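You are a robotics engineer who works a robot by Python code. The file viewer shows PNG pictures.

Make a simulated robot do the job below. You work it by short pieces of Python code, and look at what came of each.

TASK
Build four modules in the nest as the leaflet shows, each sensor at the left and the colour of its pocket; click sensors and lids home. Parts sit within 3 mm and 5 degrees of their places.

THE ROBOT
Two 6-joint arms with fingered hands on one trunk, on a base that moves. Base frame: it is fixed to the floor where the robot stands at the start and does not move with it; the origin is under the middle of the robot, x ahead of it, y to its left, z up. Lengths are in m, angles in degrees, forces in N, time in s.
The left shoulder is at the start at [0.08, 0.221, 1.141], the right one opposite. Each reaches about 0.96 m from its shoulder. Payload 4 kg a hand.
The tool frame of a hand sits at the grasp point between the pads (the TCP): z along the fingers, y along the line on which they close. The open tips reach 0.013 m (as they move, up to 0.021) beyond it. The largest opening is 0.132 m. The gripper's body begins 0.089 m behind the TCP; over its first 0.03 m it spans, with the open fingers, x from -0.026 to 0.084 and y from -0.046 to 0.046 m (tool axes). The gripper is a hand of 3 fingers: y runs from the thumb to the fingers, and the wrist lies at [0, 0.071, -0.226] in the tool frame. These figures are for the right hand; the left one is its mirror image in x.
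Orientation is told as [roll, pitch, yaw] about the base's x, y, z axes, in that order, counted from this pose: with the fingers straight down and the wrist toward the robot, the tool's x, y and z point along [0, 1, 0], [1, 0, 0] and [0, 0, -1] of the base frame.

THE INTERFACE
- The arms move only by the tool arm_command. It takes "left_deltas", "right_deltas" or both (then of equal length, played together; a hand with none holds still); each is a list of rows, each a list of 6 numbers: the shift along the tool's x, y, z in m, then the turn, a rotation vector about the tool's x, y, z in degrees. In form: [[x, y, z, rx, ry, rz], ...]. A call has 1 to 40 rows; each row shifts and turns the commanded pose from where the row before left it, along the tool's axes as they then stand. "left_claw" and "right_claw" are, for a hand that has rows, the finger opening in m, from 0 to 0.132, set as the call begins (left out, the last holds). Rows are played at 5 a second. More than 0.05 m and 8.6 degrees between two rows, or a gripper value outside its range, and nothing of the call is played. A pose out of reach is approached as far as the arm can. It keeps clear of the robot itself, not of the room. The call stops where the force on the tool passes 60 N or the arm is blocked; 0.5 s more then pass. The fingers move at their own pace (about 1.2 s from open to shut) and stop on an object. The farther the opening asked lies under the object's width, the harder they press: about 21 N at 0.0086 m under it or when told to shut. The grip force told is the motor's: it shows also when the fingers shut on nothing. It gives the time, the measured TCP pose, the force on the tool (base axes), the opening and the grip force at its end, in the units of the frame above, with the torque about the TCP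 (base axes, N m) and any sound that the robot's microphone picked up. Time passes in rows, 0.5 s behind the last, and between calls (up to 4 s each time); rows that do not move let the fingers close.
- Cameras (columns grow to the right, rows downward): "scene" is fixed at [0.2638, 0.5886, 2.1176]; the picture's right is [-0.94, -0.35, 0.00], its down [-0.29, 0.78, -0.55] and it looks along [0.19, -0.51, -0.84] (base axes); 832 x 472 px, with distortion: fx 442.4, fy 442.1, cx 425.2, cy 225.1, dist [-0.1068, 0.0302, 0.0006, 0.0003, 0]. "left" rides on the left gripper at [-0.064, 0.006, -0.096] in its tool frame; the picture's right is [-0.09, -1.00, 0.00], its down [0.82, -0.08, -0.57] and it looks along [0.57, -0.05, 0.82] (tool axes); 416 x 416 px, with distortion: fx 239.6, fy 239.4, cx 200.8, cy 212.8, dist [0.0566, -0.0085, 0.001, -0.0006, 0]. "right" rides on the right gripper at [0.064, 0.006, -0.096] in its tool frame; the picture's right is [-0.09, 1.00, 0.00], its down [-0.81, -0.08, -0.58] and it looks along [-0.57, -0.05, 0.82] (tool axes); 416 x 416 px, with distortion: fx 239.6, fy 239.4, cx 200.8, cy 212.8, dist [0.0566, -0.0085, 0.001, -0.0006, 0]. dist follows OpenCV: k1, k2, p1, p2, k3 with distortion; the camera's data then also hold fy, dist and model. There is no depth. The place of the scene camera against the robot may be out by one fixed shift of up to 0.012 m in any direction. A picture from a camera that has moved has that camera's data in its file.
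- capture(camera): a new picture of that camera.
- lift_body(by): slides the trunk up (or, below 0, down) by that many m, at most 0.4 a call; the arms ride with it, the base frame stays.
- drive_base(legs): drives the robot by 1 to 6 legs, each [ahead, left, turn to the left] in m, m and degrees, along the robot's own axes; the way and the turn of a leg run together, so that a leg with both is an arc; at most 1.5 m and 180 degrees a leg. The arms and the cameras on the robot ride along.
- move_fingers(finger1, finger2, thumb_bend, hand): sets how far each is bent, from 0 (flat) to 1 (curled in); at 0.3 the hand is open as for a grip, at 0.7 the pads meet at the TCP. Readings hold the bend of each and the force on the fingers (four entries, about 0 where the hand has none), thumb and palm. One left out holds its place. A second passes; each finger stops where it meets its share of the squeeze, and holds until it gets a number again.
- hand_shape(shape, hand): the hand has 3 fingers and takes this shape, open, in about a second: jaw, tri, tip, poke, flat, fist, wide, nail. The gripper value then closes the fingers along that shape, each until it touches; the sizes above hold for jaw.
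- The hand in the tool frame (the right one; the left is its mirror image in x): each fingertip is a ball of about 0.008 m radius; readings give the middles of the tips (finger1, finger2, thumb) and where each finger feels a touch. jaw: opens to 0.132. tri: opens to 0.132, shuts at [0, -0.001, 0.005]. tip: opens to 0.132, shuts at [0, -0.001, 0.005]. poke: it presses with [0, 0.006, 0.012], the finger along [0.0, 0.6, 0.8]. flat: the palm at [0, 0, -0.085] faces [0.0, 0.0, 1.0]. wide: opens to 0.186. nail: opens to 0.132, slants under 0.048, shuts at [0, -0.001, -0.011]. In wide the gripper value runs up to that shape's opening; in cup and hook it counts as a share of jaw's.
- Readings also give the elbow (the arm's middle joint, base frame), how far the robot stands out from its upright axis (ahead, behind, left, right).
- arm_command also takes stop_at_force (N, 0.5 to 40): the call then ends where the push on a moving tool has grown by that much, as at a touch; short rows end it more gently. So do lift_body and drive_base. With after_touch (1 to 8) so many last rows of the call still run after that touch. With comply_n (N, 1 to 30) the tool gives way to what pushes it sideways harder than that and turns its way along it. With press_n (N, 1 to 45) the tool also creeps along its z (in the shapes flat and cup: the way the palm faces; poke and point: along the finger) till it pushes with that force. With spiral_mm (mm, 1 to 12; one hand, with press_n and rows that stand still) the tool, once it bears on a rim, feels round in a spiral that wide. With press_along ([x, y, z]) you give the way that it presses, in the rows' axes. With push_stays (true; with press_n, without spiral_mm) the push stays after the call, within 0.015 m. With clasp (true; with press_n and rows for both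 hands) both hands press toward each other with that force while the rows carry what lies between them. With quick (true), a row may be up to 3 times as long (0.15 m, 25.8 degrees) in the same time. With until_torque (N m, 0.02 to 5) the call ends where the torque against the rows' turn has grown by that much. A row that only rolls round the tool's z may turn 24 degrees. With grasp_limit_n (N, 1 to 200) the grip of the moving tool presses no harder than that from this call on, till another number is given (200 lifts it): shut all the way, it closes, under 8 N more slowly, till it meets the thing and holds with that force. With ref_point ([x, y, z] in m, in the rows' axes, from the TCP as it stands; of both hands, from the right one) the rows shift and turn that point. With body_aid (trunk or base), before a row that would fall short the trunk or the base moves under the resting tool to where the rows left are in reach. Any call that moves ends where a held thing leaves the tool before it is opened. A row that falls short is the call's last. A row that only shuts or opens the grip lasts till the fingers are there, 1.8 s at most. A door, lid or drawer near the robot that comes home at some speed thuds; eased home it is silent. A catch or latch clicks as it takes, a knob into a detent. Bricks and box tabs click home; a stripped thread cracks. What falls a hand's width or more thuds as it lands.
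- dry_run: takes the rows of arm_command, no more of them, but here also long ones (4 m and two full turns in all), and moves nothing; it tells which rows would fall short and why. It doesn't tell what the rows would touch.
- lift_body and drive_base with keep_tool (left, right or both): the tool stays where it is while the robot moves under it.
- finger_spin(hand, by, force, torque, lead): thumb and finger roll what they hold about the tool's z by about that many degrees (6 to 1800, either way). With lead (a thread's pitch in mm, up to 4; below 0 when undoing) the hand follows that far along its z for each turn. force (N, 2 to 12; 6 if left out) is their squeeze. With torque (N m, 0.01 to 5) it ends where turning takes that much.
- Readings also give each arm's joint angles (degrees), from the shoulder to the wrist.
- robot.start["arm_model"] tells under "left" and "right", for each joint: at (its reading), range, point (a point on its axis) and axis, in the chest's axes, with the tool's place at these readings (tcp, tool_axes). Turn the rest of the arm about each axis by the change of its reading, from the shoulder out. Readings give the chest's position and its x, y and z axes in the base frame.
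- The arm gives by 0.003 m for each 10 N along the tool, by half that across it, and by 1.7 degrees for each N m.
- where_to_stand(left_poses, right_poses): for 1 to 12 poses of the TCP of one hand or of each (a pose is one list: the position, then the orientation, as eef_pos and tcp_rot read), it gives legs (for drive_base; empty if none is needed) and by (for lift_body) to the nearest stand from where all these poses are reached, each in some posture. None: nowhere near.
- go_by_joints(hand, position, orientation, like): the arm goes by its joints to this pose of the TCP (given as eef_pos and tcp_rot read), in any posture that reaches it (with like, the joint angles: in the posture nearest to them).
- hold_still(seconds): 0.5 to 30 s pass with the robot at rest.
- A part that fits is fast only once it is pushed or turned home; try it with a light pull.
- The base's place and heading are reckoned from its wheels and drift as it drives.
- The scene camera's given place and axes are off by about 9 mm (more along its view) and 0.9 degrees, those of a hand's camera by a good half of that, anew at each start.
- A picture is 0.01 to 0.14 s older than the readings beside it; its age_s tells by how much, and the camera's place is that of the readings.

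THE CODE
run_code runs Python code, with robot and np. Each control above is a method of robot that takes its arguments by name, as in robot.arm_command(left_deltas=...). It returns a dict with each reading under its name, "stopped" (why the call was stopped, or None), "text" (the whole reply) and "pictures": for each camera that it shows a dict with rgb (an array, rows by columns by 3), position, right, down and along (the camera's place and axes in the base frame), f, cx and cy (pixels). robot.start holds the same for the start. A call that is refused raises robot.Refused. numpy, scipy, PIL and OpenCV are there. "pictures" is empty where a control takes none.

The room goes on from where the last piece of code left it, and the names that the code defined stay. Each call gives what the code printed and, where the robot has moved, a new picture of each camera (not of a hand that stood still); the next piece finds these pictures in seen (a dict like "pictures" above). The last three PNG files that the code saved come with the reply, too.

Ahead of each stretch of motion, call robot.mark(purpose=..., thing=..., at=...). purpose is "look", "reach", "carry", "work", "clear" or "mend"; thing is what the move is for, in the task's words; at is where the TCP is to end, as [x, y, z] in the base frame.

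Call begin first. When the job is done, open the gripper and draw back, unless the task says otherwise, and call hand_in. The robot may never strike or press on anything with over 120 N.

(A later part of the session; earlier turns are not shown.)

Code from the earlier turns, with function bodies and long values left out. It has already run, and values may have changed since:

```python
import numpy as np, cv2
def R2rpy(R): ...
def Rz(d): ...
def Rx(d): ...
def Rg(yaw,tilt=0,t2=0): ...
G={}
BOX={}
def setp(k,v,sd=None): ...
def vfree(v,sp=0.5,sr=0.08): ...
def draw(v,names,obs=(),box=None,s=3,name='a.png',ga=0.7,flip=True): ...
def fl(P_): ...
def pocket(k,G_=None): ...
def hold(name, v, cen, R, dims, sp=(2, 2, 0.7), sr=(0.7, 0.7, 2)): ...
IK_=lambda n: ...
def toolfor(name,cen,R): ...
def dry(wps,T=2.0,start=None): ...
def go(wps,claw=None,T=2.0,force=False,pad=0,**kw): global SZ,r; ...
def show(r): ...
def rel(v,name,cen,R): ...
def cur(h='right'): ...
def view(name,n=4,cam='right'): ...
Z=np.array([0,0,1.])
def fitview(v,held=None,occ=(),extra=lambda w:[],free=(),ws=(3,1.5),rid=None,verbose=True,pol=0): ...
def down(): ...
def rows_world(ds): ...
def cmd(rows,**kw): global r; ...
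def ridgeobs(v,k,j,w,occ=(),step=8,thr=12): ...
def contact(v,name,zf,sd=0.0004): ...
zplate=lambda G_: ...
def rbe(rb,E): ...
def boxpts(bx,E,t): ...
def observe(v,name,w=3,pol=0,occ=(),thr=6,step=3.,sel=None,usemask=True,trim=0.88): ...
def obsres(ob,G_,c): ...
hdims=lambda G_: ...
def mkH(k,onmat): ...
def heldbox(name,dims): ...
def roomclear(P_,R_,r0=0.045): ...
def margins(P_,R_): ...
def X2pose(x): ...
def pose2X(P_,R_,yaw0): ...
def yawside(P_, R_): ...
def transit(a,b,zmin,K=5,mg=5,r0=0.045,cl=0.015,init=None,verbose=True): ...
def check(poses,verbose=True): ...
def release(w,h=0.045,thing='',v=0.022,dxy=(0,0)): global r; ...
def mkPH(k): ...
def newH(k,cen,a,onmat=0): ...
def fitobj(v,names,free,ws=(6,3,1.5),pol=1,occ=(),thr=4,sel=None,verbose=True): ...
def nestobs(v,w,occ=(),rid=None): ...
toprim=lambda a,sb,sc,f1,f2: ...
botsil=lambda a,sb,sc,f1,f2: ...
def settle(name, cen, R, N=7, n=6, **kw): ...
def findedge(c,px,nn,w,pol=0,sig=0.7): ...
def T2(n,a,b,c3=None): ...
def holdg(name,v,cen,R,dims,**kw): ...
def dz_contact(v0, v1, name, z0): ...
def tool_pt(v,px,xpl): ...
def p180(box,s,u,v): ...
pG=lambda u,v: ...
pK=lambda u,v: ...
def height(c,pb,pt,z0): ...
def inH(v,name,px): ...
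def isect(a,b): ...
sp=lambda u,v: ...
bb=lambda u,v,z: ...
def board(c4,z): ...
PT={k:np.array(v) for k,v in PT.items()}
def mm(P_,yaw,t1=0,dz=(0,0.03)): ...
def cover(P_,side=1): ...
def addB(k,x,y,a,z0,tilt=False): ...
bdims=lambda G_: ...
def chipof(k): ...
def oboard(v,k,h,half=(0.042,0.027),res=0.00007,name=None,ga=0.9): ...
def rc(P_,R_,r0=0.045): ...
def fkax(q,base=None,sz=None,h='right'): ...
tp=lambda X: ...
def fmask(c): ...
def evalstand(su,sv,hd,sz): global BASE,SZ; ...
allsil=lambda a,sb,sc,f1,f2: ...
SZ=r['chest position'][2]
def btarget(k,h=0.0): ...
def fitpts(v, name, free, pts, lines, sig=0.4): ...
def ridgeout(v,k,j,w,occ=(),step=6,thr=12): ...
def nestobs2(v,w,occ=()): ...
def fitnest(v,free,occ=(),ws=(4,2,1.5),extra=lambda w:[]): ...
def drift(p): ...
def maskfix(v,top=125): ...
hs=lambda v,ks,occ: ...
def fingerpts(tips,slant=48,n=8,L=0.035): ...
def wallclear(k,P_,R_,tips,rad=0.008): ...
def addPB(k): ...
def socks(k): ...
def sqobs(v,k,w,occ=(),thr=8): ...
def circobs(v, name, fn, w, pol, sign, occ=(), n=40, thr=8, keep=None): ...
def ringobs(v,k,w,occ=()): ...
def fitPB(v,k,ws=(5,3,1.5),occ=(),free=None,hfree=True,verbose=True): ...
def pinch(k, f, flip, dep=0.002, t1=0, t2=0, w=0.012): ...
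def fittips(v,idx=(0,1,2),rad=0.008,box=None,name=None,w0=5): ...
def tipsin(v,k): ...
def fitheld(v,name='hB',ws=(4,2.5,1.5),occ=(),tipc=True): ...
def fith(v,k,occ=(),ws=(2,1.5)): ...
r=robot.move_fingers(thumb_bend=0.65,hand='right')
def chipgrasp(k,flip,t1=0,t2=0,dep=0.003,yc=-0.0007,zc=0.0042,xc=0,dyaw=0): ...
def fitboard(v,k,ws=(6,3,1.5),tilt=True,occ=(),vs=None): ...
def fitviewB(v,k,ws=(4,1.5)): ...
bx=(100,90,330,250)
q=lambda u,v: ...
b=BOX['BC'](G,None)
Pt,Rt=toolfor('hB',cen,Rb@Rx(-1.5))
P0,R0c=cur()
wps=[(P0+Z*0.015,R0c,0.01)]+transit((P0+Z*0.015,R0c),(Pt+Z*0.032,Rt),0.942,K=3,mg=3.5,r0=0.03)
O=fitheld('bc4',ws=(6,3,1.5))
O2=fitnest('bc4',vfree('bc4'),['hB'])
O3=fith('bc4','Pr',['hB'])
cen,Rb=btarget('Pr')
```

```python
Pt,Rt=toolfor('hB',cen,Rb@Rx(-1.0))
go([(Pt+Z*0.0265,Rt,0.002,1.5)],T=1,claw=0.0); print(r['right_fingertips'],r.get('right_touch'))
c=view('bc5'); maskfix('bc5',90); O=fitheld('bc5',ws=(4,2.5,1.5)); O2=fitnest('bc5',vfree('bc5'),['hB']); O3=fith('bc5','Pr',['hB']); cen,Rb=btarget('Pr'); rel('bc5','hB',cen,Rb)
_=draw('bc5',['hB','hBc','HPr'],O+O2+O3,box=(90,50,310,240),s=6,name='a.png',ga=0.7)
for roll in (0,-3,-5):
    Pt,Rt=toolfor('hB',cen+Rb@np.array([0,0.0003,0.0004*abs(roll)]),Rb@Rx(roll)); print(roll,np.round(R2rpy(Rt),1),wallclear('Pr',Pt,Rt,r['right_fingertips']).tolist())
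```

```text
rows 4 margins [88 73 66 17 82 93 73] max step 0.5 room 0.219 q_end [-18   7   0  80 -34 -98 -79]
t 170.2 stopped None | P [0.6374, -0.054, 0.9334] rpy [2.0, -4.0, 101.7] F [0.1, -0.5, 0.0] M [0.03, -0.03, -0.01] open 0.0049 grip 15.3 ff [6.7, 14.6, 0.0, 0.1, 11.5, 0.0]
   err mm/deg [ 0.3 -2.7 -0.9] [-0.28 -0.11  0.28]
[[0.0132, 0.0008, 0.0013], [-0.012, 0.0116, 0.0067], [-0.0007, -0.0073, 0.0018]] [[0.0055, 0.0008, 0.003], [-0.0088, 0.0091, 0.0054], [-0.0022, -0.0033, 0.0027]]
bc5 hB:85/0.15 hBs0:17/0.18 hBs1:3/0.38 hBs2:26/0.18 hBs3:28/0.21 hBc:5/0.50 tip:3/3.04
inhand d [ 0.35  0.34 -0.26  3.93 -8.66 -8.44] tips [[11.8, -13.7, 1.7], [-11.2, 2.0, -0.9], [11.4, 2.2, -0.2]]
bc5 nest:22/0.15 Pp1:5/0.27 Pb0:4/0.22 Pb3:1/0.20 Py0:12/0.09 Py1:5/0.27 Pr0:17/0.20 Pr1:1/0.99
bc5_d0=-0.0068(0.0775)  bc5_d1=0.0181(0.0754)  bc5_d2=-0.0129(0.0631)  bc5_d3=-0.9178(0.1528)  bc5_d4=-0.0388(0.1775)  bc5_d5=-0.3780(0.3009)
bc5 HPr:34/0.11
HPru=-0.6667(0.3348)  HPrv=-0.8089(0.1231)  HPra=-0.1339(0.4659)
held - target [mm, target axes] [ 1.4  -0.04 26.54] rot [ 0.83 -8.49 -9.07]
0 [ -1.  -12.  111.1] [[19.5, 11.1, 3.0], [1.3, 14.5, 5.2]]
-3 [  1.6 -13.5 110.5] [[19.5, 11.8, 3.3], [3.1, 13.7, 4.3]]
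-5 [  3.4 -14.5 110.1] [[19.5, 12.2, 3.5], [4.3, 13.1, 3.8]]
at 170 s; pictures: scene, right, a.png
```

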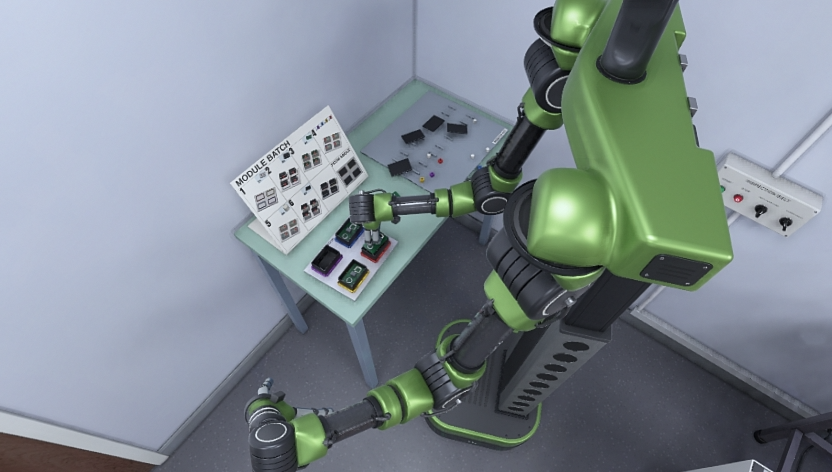

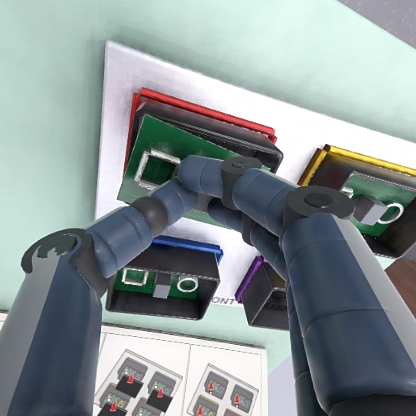

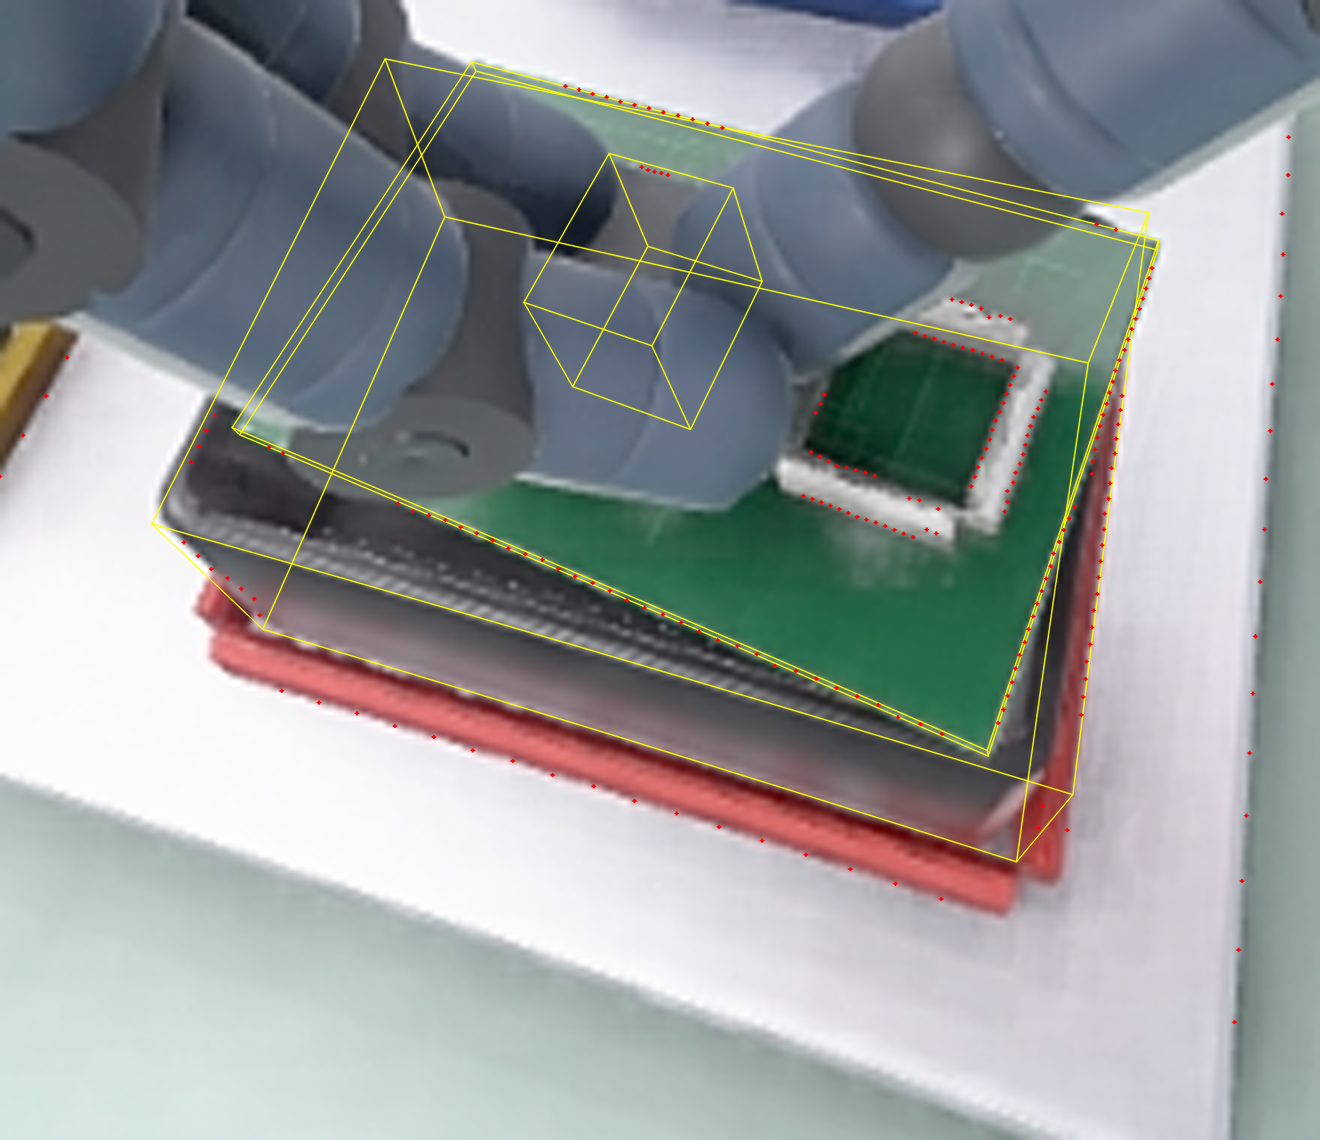

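```python
Pt,Rt=toolfor('hB',cen,Rb); print(np.round(margins(Pt,Rt)[0]))
robot.mark(purpose='carry',thing='board to the red housing',at=fl(Pt))
go([(Pt+Z*0.0275,Rt,0.003,4)],T=1,grasp_limit_n=6); print(r['right_fingertips'],r.get('right_touch'))
c=view('bc6'); maskfix('bc6',90); O=fitheld('bc6',ws=(5,2.5,1.5),tipc=False); O2=fitnest('bc6',vfree('bc6'),['hB']); O3=fith('bc6','Pr',['hB']); cen,Rb=btarget('Pr'); rel('bc6','hB',cen,Rb)
_=draw('bc6',['hB','hBc','HPr'],O+O2+O3,box=(90,50,310,240),s=6,name='a.png',ga=0.7)
for roll in (0,-3):
    Pt,Rt=toolfor('hB',cen+Rb@np.array([0,0.0003,0.0004*abs(roll)]),Rb@Rx(roll)); print(roll,np.round(R2rpy(Rt),1),wallclear('Pr',Pt,Rt,r['right_fingertips']).tolist())
```

```text
[94. 70. 67. 31. 69. 85. 73.]
rows 5 margins [90 69 61 19 73 83 75] max step 2.7 room 0.210 q_end [-13   3   0  86 -28 -88 -89]
t 171.5 stopped None | P [0.6375, -0.0562, 0.9357] rpy [-0.8, -12.1, 110.8] F [0.3, 0.5, -0.1] M [0.02, -0.01, -0.01] open 0.006 grip 5.7 ff [0.0, 4.5, 0.1, 0.1, 4.3, 0.1]
   err mm/deg [ 0.4 -0.2  2. ] [ 0.03  0.26 -0.23]
[[0.0122, 0.008, 0.0043], [-0.0121, 0.0115, 0.0057], [0.0004, -0.0113, 0.0028]] [None, [-0.0095, 0.0048, 0.0055], [-0.003, -0.0052, 0.0038]]
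bc6 hB:82/0.14 hBs0:12/0.13 hBs1:6/0.43 hBs2:30/0.15 hBs3:26/0.14 hBc:9/0.16
inhand d [-0.5   0.67 -1.04  2.76  2.02 -4.76] tips [[1.4, -17.6, 0.9], [-12.8, 2.3, -1.5], [13.2, 1.8, 1.2]]
bc6 nest:67/0.22 Pp0:3/0.10 Pp1:5/0.30 Pb0:6/0.06 Py0:9/0.07 Py1:2/0.61 Pr0:17/0.15 Pr1:10/1.29
bc6_d0=-0.0035(0.0766)  bc6_d1=0.0290(0.0755)  bc6_d2=-0.0466(0.0546)  bc6_d3=-0.9600(0.1235)  bc6_d4=0.1750(0.1516)  bc6_d5=-0.4463(0.3103)
bc6 HPr:10/0.40
HPru=-0.6369(0.3330)  HPrv=-0.2779(0.3921)  HPra=-0.3310(0.5263)
held - target [mm, target axes] [-0.15 -0.04 28.87] rot [-1.95 10.74  3.17]
0 [  2.7  -1.8 107. ] [[17.2, 5.2, 7.3], [-2.9, 14.1, 9.6]]
-3 [  5.4  -3.2 106.9] [[18.9, 6.1, 7.7], [-0.9, 13.3, 8.6]]
at 171 s; pictures: scene, right, a.png
```

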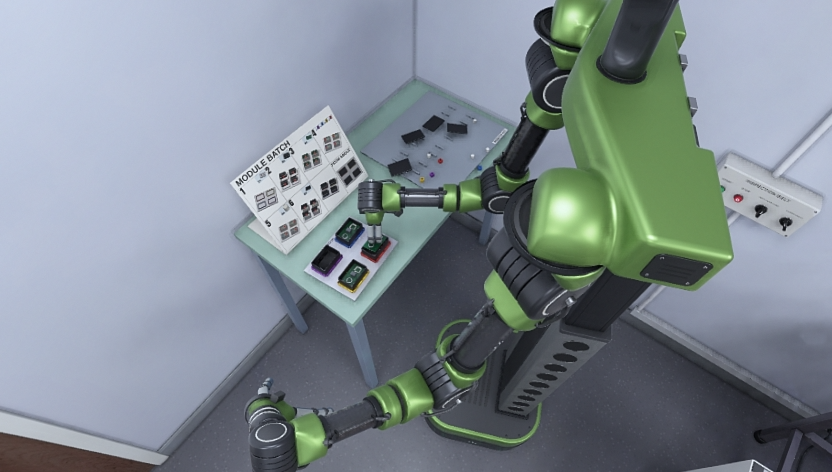

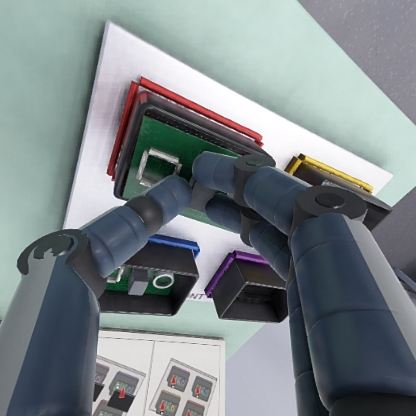

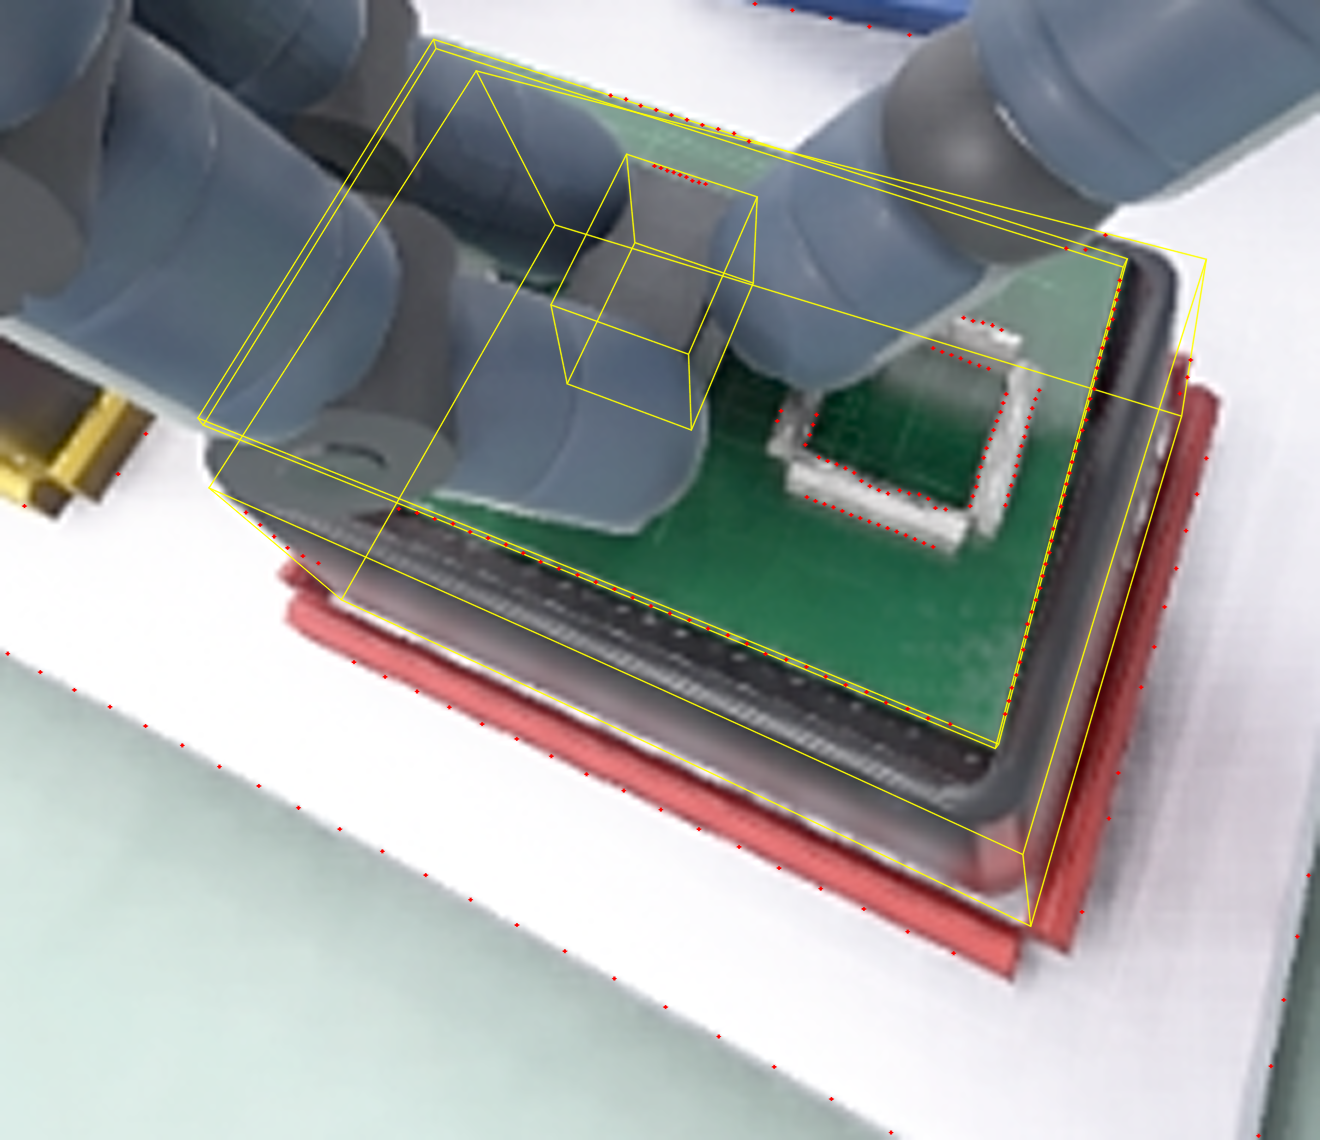

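```python
Pt,Rt=toolfor('hB',cen,Rb@Rx(-1.5))
go([(Pt+Z*0.026,Rt,0.003,4)],T=1); print(r['right_fingertips'],r.get('right_touch'))
c=view('bc7'); maskfix('bc7',90); O=fitheld('bc7',ws=(4,2.5,1.5),tipc=False); O2=fitnest('bc7',vfree('bc7'),['hB']); O3=fith('bc7','Pr',['hB']); cen,Rb=btarget('Pr'); rel('bc7','hB',cen,Rb)
_=draw('bc7',['hB','hBc','HPr'],O+O2+O3,box=(90,50,310,240),s=6,name='a.png',ga=0.7)
for roll in (0,-3,-4):
    Pt,Rt=toolfor('hB',cen+Rb@np.array([0,0.0003,0.0005*abs(roll)]),Rb@Rx(roll)); print(roll,np.round(R2rpy(Rt),1),wallclear('Pr',Pt,Rt,r['right_fingertips']).tolist())
```

```text
rows 4 margins [88 70 62 19 75 84 70] max step 3.0 room 0.212 q_end [-19   8   0  79 -37 -96 -83]
t 172.6 stopped None | P [0.6386, -0.0519, 0.932] rpy [3.9, -2.7, 107.4] F [-0.4, 0.2, 0.2] M [0.01, -0.02, 0.02] open 0.006 grip 6.5 ff [0.0, 4.3, 0.1, 0.1, 4.4, 0.0]
   err mm/deg [ 1.3  0.5 -1.6] [ 0.24 -0.08  0.43]
[[0.0122, 0.008, 0.0043], [-0.0121, 0.0115, 0.0057], [0.0004, -0.0113, 0.0028]] [None, [-0.0088, 0.0051, 0.0058], [-0.0026, -0.0045, 0.0051]]
bc7 hB:82/0.10 hBs0:9/0.12 hBs1:6/0.12 hBs2:29/0.19 hBs3:26/0.08 hBc:9/0.27
inhand d [-0.53  1.12 -1.    4.06  3.04 -3.62] tips [[0.8, -17.7, 1.3], [-13.0, 2.5, -1.9], [13.0, 1.5, 1.4]]
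bc7 nest:25/0.08 Pp0:2/0.12 Pp1:6/0.35 Pb0:6/0.19 Pb3:1/0.33 Py0:12/0.09 Py1:2/0.45 Pr0:17/0.18
bc7_d0=-0.0152(0.0776)  bc7_d1=0.0102(0.0759)  bc7_d2=-0.0283(0.0623)  bc7_d3=-0.5802(0.1504)  bc7_d4=-0.3914(0.1765)  bc7_d5=-0.1170(0.3178)
bc7 HPr:33/0.10
HPru=-0.5562(0.3402)  HPrv=-0.7181(0.1050)  HPra=-0.1889(0.4207)
held - target [mm, target axes] [-0.8   0.84 25.3 ] rot [-0.26  1.34  1.35]
0 [  4.3  -1.4 106. ] [[16.4, 4.4, 7.8], [-2.6, 14.0, 10.0]]
-3 [  7.   -2.7 105.9] [[18.4, 5.6, 8.4], [-0.6, 13.2, 9.2]]
-4 [  7.9  -3.1 105.8] [[19.0, 5.9, 8.6], [0.0, 13.0, 8.9]]
at 173 s; pictures: scene, right, a.png
```

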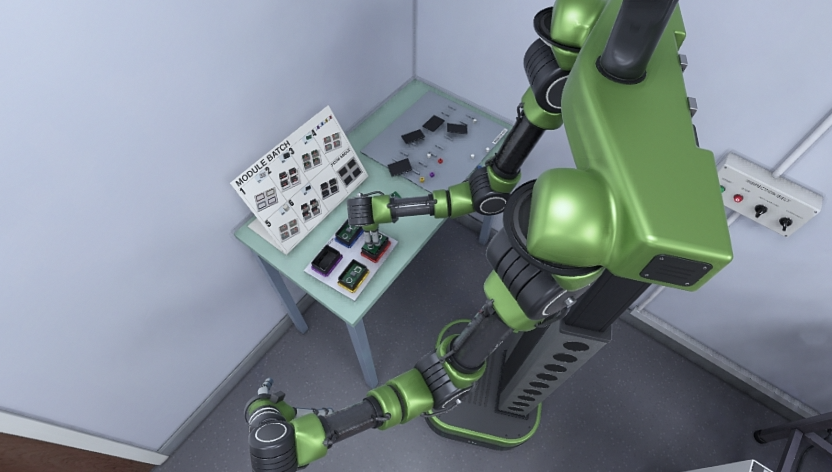

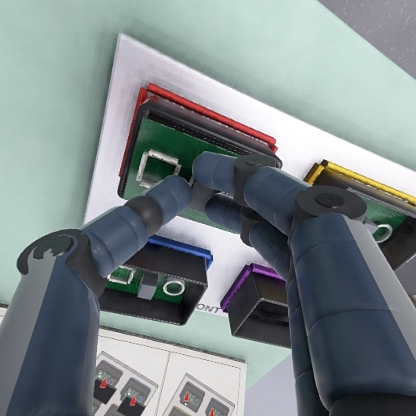

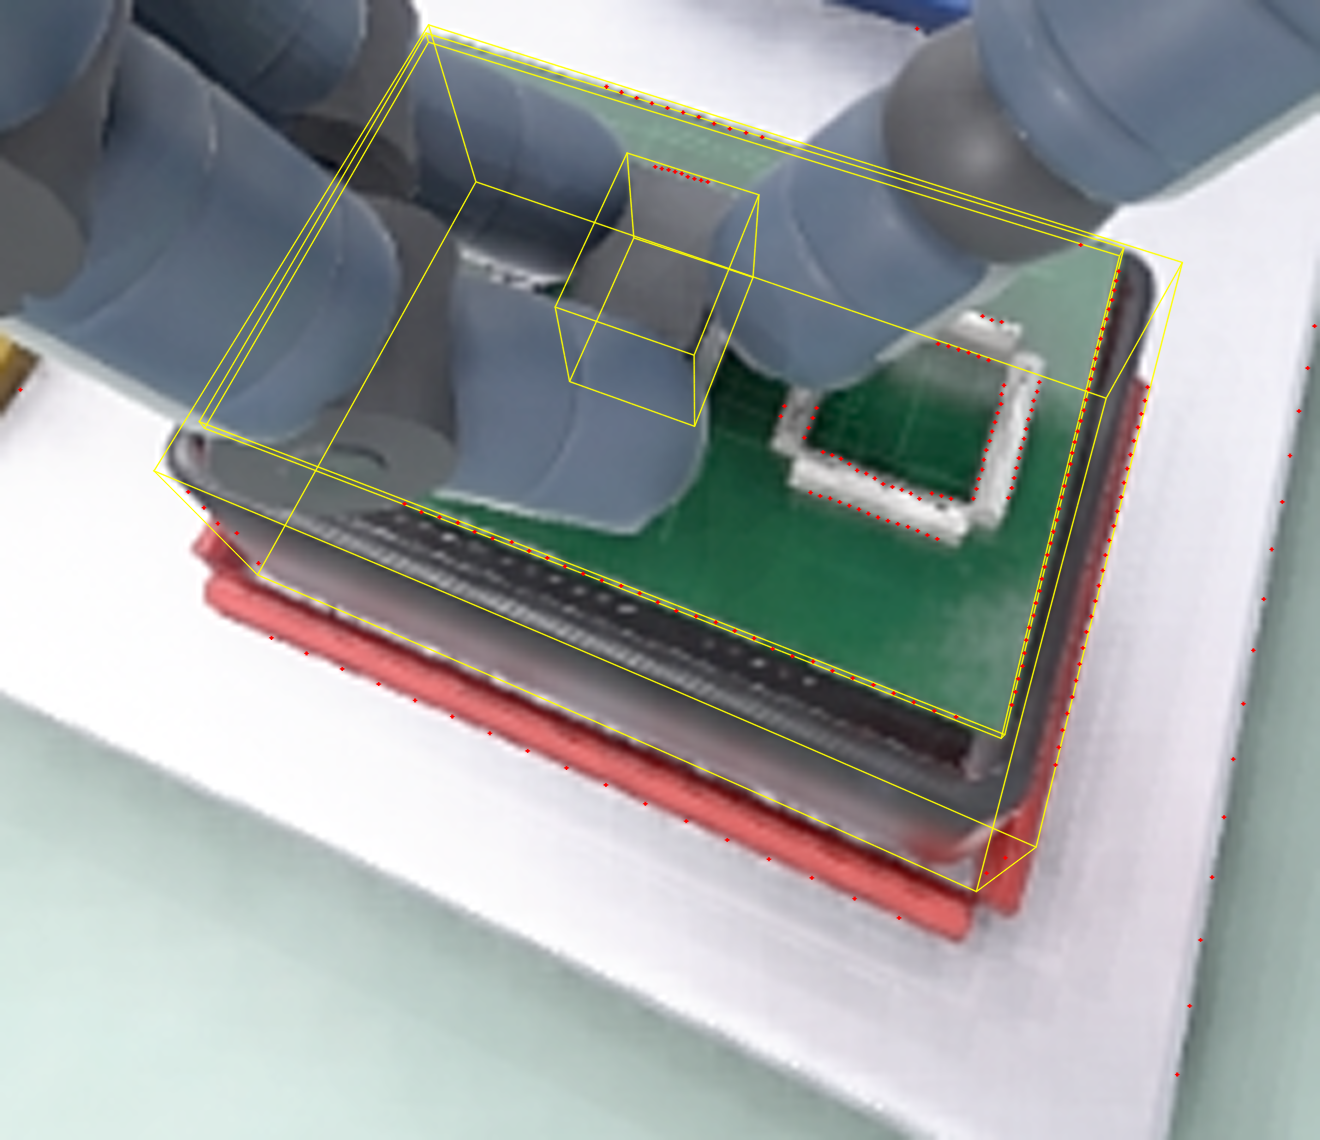

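```python
P1,R1=toolfor('hB',cen+Rb@np.array([-0.0003,0,0.0235]),Rb@Rz(-0.3)@Rx(-1.0)); Pt,Rt=toolfor('hB',cen+Rb@np.array([-0.0009,0.0002,0.0016]),Rb@Rz(-0.8)@Rx(-3.8))
print(wallclear('Pr',Pt,Rt,r['right_fingertips']).tolist())
go([(P1,R1,0.002),(Pt+Z*0.006,Rt,0.006),(Pt,Rt,0.004)],T=1,stop_at_force=2.0); print(r['right_fingertips'],r.get('right_touch'),r['right_bend'])
c=view('bc8'); maskfix('bc8',90); O2=fitnest('bc8',vfree('bc8'),['hB']); rel('bc8','hB',cen,Rb)
_=draw('bc8',['hB','hBc','HPr'],O2,box=(90,50,310,240),s=6,name='a.png',ga=0.7)
```

```text
[[17.8, 5.0, 8.9], [-0.3, 12.9, 9.2]]
rows 7 margins [88 75 69 18 80 89 53] max step 1.9 room 0.204 q_end [-18  12   0  70 -35 -95 -82]
t 174.4 stopped None | P [0.6384, -0.0528, 0.9096] rpy [7.7, -2.7, 105.1] F [0.0, -0.8, 0.3] M [-0.03, 0.03, 0.01] open 0.0062 grip 6.2 ff [0.1, 4.8, 0.1, 0.0, 4.8, 0.0]
   err mm/deg [ 0.1 -1.1  0.2] [-0.32 -0.12  0.06]
[[0.0122, 0.008, 0.0043], [-0.0121, 0.0115, 0.0057], [0.0004, -0.0113, 0.0028]] [None, [-0.0091, 0.0061, 0.0044], [-0.0034, -0.0047, 0.0051]] [0.71, 0.68, 0.68]
bc8 nest:54/0.19 Pp0:2/0.10 Pp1:6/0.34 Pb0:2/0.21 Pb3:1/0.42 Py0:10/0.07 Py1:2/0.18 Pr0:19/0.14
bc8_d0=0.0048(0.0781)  bc8_d1=0.0205(0.0744)  bc8_d2=-0.0520(0.0572)  bc8_d3=-0.8694(0.0997)  bc8_d4=0.2859(0.1545)  bc8_d5=-0.3752(0.2648)
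held - target [mm, target axes] [-0.31  0.04  1.93] rot [-3.69 -0.34 -0.84]
at 174 s; pictures: scene, right, a.png
```

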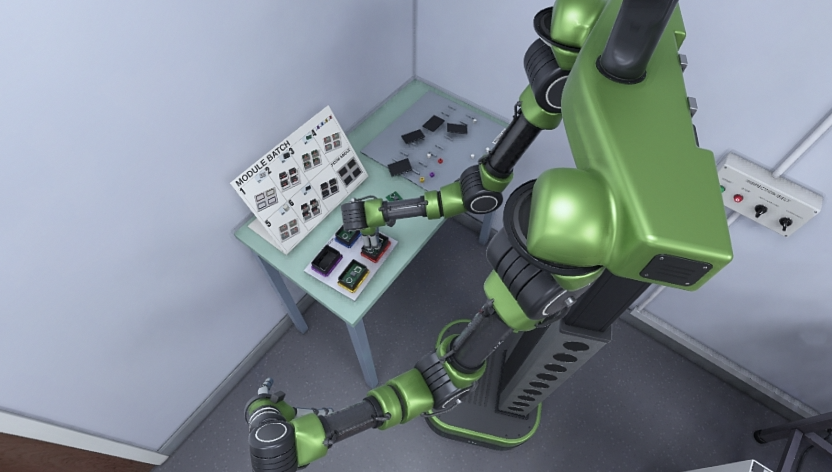

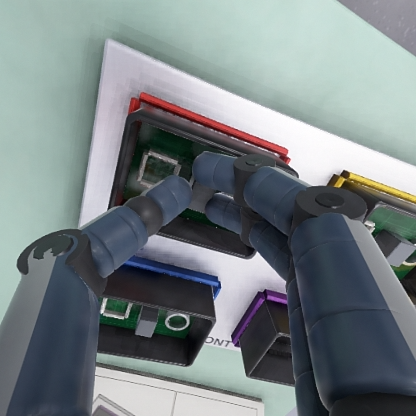

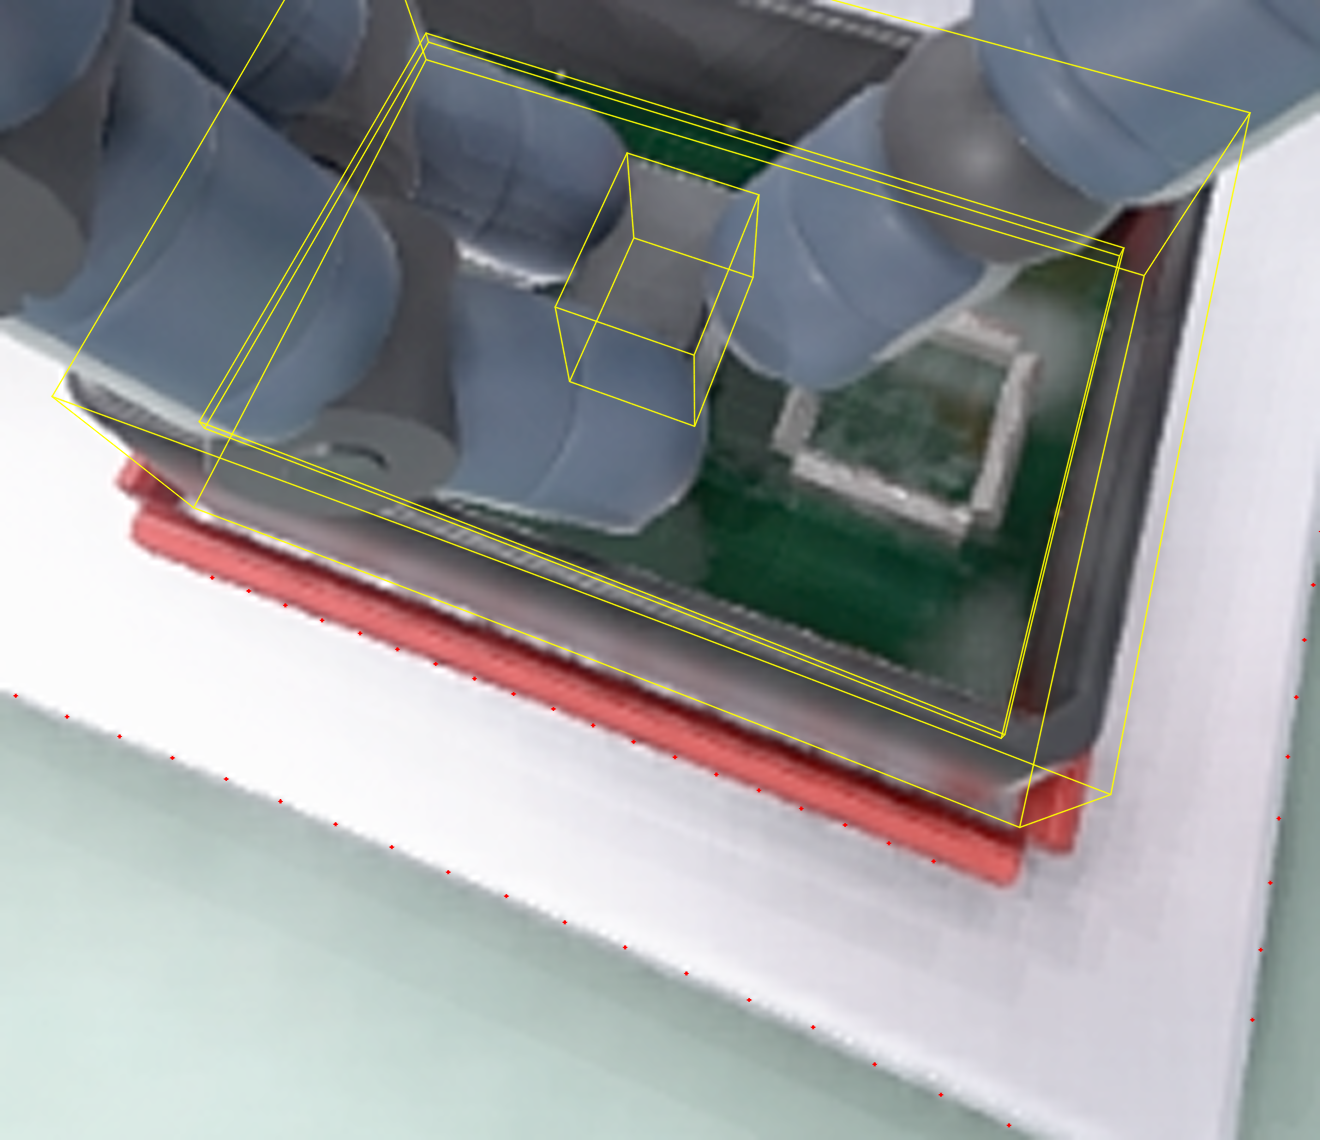

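```python
P0,R0c=cur(); robot.mark(purpose='clear',thing='board',at=fl(P0+Z*0.035))
r=robot.move_fingers(finger2=0.66,thumb_bend=0.66,hand='right'); show(r); print(r['right_fingertips'],r.get('right_touch'),r['right_bend'])
assert max(r['right_finger forces'])<0.6
P0,R0c=cur(); dv=Rb@np.array([0,0.0007,0])
go([(P0+dv+Z*0.008,R0c,0.006),(P0+dv+Z*0.034,Rg(107,-4,-2),0.016)],T=1)
c=view('bc9'); maskfix('bc9',90); O2=fitnest('bc9',vfree('bc9')); addPB('Pr'); socks('BPr'); O=fitPB('bc9','Pr',free=['BPru','BPrv','BPra','BPrz']); O3=fith('bc9','Pr')
_=draw('bc9',['BPr','BPrc','HPr'],O+O2,box=(90,50,310,240),s=6,name='a.png',ga=0.7)
```

```text
t 175.4 stopped None | P [0.6386, -0.0527, 0.9098] rpy [7.7, -2.7, 105.2] F [0.1, 0.4, -0.3] M [-0.02, -0.01, -0.02] open 0.0092 grip 0.0 ff [0.1, 0.1, 0.1, 0.0, 0.0, 0.0]
[[0.0123, 0.0059, 0.0041], [-0.0118, 0.0135, 0.0046], [0.0006, -0.0151, 0.0044]] None [0.71, 0.66, 0.66]
rows 4 margins [88 74 67 17 81 88 54] max step 5.2 room 0.205 q_end [-19   8   0  80 -37 -98 -84]
t 176.8 stopped None | P [0.6384, -0.0529, 0.9427] rpy [4.2, -2.2, 106.8] F [0.2, 0.0, -0.5] M [0.02, 0.01, 0.02] open 0.0098 grip 0.1 ff [0.1, 0.0, 0.0, 0.0, 0.1, 0.0]
   err mm/deg [-0.9 -0.1 -1.1] [ 0.14  0.25 -0.05]
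bc9 nest:23/0.18 Pp0:2/0.06 Pp1:6/0.36 Pb0:6/0.04 Pb3:1/0.25 Py0:12/0.07 Py1:3/0.56 Pr0:16/0.12
bc9_d0=0.0054(0.0773)  bc9_d1=0.0170(0.0759)  bc9_d2=-0.0123(0.0637)  bc9_d3=-0.3525(0.1627)  bc9_d4=0.3173(0.1945)  bc9_d5=-0.5249(0.3279)
bc9 BPrs0:22/1.02 BPrs1:19/0.73 BPrs2:23/0.38 BPrs3:22/0.64 ri:1/0.30 BPrc:1/0.49
BPru=0.1664(0.1765)  BPrv=1.8069(0.3834)  BPra=1.0443(0.8250)  BPrz=0.1373(0.8910)
bc9 HPr:47/0.07
HPru=-0.5959(0.2009)  HPrv=-0.7920(0.1112)  HPra=-0.1792(0.3802)
at 177 s; pictures: scene, right, a.png
```

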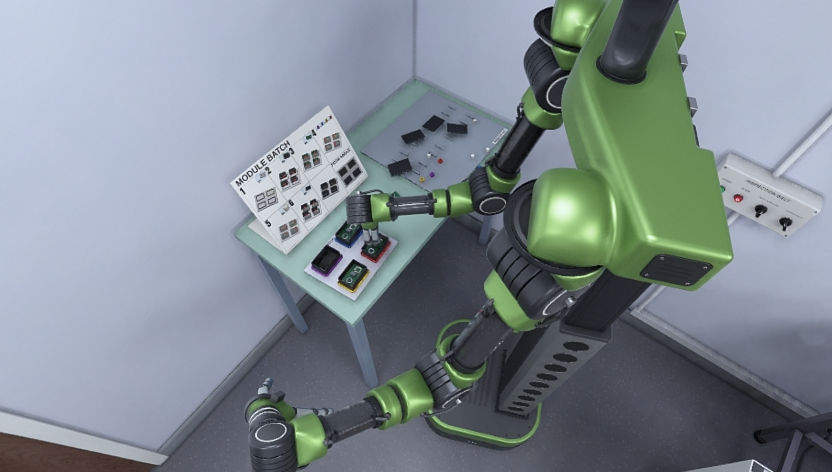

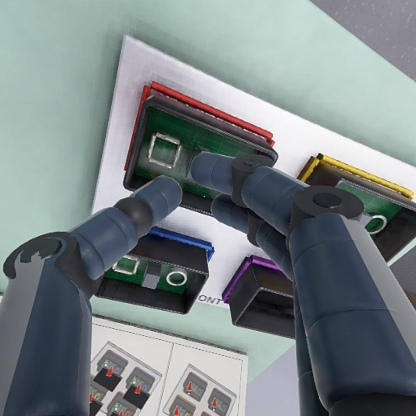

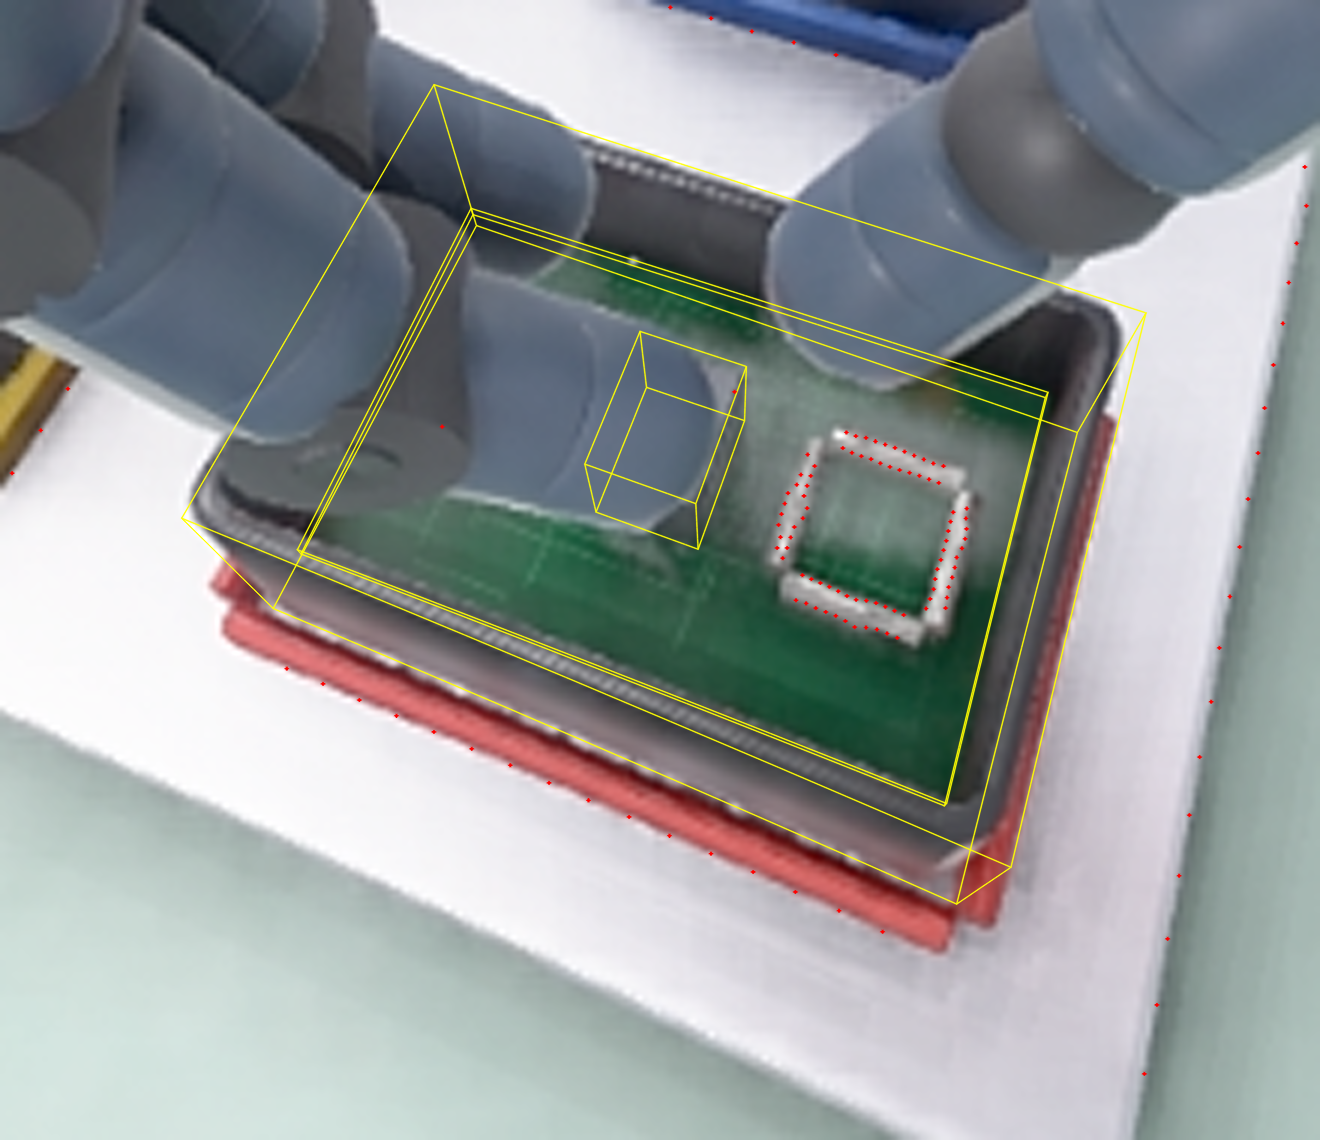

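```python
S0=SZ
for dyaw in (20,24):
  for t2 in (-3,-5,-7):
    P_,R_=chipgrasp('BA',True,0,t2,dyaw=dyaw,xc=-0.004); print('pick',dyaw,t2,np.round(margins(P_,R_)[0]),np.round(margins(P_+Z*0.025,R_)[0][3]))
p=pocket('Pp').copy(); p[2]=0.906
for sz in (1.583,1.56,1.54,1.52):
    SZ=sz; print(sz,'Pp',np.round(margins(p,Rg(104,0,-5))[0]),np.round(margins(p+Z*0.03,Rg(104,0,-5))[0][3]))
    print('   nest144',[round(mm(pocket(k)+Z*0.04+Rz(-99.9)@np.array([d,0,0]),144)) for k in ('Pp','Pb','Py','Pr') for d in (0.022,-0.023)],'170',[round(mm(pocket(k)+Z*0.04,170)) for k in ('Pp','Pb','Py','Pr')])
    for k in ['Sy','Sp','Sr','Sb','W1','W2','W3','W4','L1','L2','L3','L4']:
        ok=[y for y in range(-180,180,10) if mm(PT[k],y)>3]; runs=np.split(ok,np.where(np.diff(ok)>10)[0]+1) if ok else []
        print('    ',k,[(int(a[0]),int(a[-1])) for a in runs],end='')
    print()
SZ=S0
```

```text
pick 20 -3 [ 88.  42.  94.   5.  95. 170.  27.] -1.0
pick 20 -5 [ 88.  40.  91.   6.  94. 170.  31.] 0.0
pick 20 -7 [ 88.  39.  88.   6.  94. 170.  35.] 1.0
pick 24 -3 [ 88.  42.  94.   5.  95. 170.  27.] -1.0
pick 24 -5 [ 88.  40.  90.   6.  94. 170.  31.] 0.0
pick 24 -7 [ 88.  39.  88.   6.  94. 170.  35.] 1.0
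1.583 Pp [ 85. 105. 119.  36.  64. 108.  -5.] 32.0
   nest144 [22, 9, 46, 43, 37, 36, 43, 40] 170 [27, 26, 44, 33]
     Sy [(-180, -80), (20, 140), (160, 170)]     Sp [(-180, -90), (20, 130), (160, 170)]     Sr [(-180, -80), (-10, 120), (150, 170)]     Sb [(-180, -110), (-10, 110), (130, 170)]     W1 [(-180, -100), (20, 130), (150, 170)]     W2 []     W3 [(-180, -100), (-20, 110), (130, 170)]     W4 [(-180, -90), (-50, 100), (120, 170)]     L1 [(-180, -100), (50, 140), (170, 170)]     L2 []     L3 []     L4 [(90, 110), (130, 150)]
1.56 Pp [ 85. 107. 119.  34.  66. 107.   3.] 27.0
   nest144 [31, 17, 47, 45, 34, 33, 40, 37] 170 [36, 24, 46, 31]
     Sy [(-180, -90), (30, 140), (160, 170)]     Sp [(-180, -100), (30, 130), (160, 170)]     Sr [(-180, -100), (10, 120), (150, 170)]     Sb [(-180, -120), (0, 110), (130, 170)]     W1 [(-180, -70), (-10, 130), (150, 170)]     W2 []     W3 [(-180, -120), (0, 110), (130, 170)]     W4 [(-180, -120), (-20, 100), (120, 170)]     L1 [(-180, -80), (20, 140), (170, 170)]     L2 [(110, 130), (150, 170)]     L3 []     L4 [(70, 110), (130, 170)]
1.54 Pp [ 85. 103. 109.  29.  71. 103.  10.] 23.0
   nest144 [39, 24, 44, 42, 31, 30, 38, 35] 170 [38, 23, 44, 30]
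     Sy [(-180, -100), (40, 140), (160, 170)]     Sp [(-180, -100), (30, 130), (160, 170)]     Sr [(-180, -110), (20, 120), (150, 170)]     Sb [(-180, -130), (10, 110), (130, 170)]     W1 [(-180, -90), (10, 130), (150, 170)]     W2 [(90, 100), (130, 140)]     W3 [(-180, -120), (0, 110), (130, 170)]     W4 [(-180, -130), (-10, 100), (120, 170)]     L1 [(-180, -70), (20, 140), (170, 170)]     L2 [(-180, -170), (90, 130), (150, 170)]     L3 []     L4 [(-180, -170), (60, 110), (130, 170)]
1.52 Pp [ 85. 101. 102.  25.  75. 100.  17.] 19.0
   nest144 [38, 31, 41, 39, 29, 28, 35, 32] 170 [36, 21, 42, 28]
     Sy [(-180, -100), (40, 140), (160, 170)]     Sp [(-180, -110), (40, 130), (160, 170)]     Sr [(-180, -110), (20, 120), (150, 170)]     Sb [(-180, -140), (10, 110), (130, 170)]     W1 [(-180, -100), (20, 130), (150, 170)]     W2 [(70, 100), (130, 140)]     W3 [(-180, -130), (10, 110), (130, 170)]     W4 [(-180, -130), (0, 100), (120, 170)]     L1 [(-180, -80), (30, 140), (170, 170)]     L2 [(-180, -160), (80, 130), (150, 170)]     L3 [(100, 120), (140, 160)]     L4 [(-180, -160), (50, 110), (130, 170)]
at 177 s; pictures: none, as the robot has not moved
```

```python
PA,RA=chipgrasp('BA',True,0,-4,dyaw=23,xc=-0.004,yc=0.0003,dep=0.0028,zc=0.0043); hov=PA+Z*0.022; Rh=RA@Rx(-6)
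print(np.round(margins(hov,Rh)[0]))
wps=transit(cur(),(hov,Rh),0.935,K=4,mg=3,r0=0.03); d,qs=dry(wps); print(np.round(qs[::2]).astype(int))
```

```text
[ 88.  35.  78.   4.  96. 171.  51.]
[[638, -53, 944, 107, -4, -2], [644, -92, 944, 83, -4, -5], [650, -133, 942, 59, -4, -9], [658, -177, 935, 36, -2, -13], [667, -223, 935, 14, 0, -15], [661, -261, 902, -10, 0, -10]]
rows 17 margins [88 31 66  3 84 89 51] max step 6.6 room 0.120 q_end [  19   12    0   69    0 -111   -1]
every row is in reach
right fingertips at the last pose, as now bent (base frame): [[0.669, -0.25, 0.899], [0.673, -0.275, 0.899], [0.646, -0.258, 0.895]]
[[ -18    8    0   80  -36  -99  -83]
 [ -13    9    0   80  -33 -103  -75]
 [  -8    9    0   80  -28 -108  -66]
 [  -2    9    0   80  -23 -111  -56]
 [   4    8    0   81  -18 -112  -45]
 [   9    8    0   81  -12 -112  -33]
 [  13    8    0   80   -8 -112  -20]
 [  17   11    0   73   -3 -112   -7]
 [  19   12    0   69    0 -111   -1]]
at 177 s; pictures: scene
```

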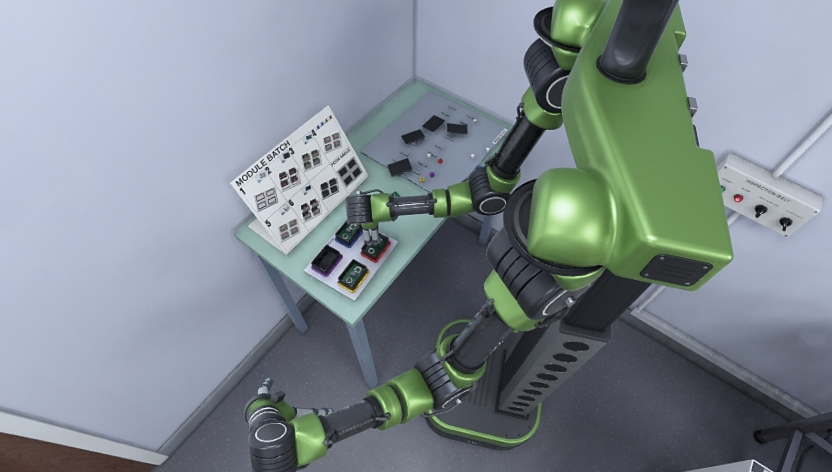

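```python
robot.mark(purpose='reach',thing='board (fourth, by its chip)',at=fl(PA))
go(wps,claw=0.021); print(r['right_fingertips'])
c=view('ba1'); O=fitboard('ba1','BA'); _=draw('ba1',['BA','BAc'],O,name='a.png',ga=0.7)
```

```text
rows 17 margins [88 31 66  3 84 89 51] max step 6.6 room 0.120 q_end [  19   12    0   69    0 -111   -1]
t 180.6 stopped None | P [0.6605, -0.2602, 0.9006] rpy [0.2, -9.9, -10.3] F [0.2, -0.8, 0.4] M [0.01, -0.01, -0.01] open 0.0216 grip 0.1 ff [0.0, 0.0, 0.1, 0.0, 0.1, 0.0]
   err mm/deg [-0.   0.8 -1. ] [0.21 0.06 0.02]
[[0.0122, 0.0192, 0.0051], [-0.0119, 0.0175, 0.0047], [-0.0004, -0.0194, 0.0035]]
ba1 BA:80/0.22 BAs0:10/0.21 BAs1:17/0.24 BAs2:26/0.27 BAs3:22/0.14 ro:18/0.19 ri:21/0.38 BAc:43/0.24
BAx=0.6573(0.0001)  BAy=-0.2656(0.0001)  BAa=148.1867(0.2976)  BAz=0.8600(0.0003)  BAr=-1.1184(0.7489)  BAp=-0.0760(0.7085)
at 181 s; pictures: scene, right, a.png
```

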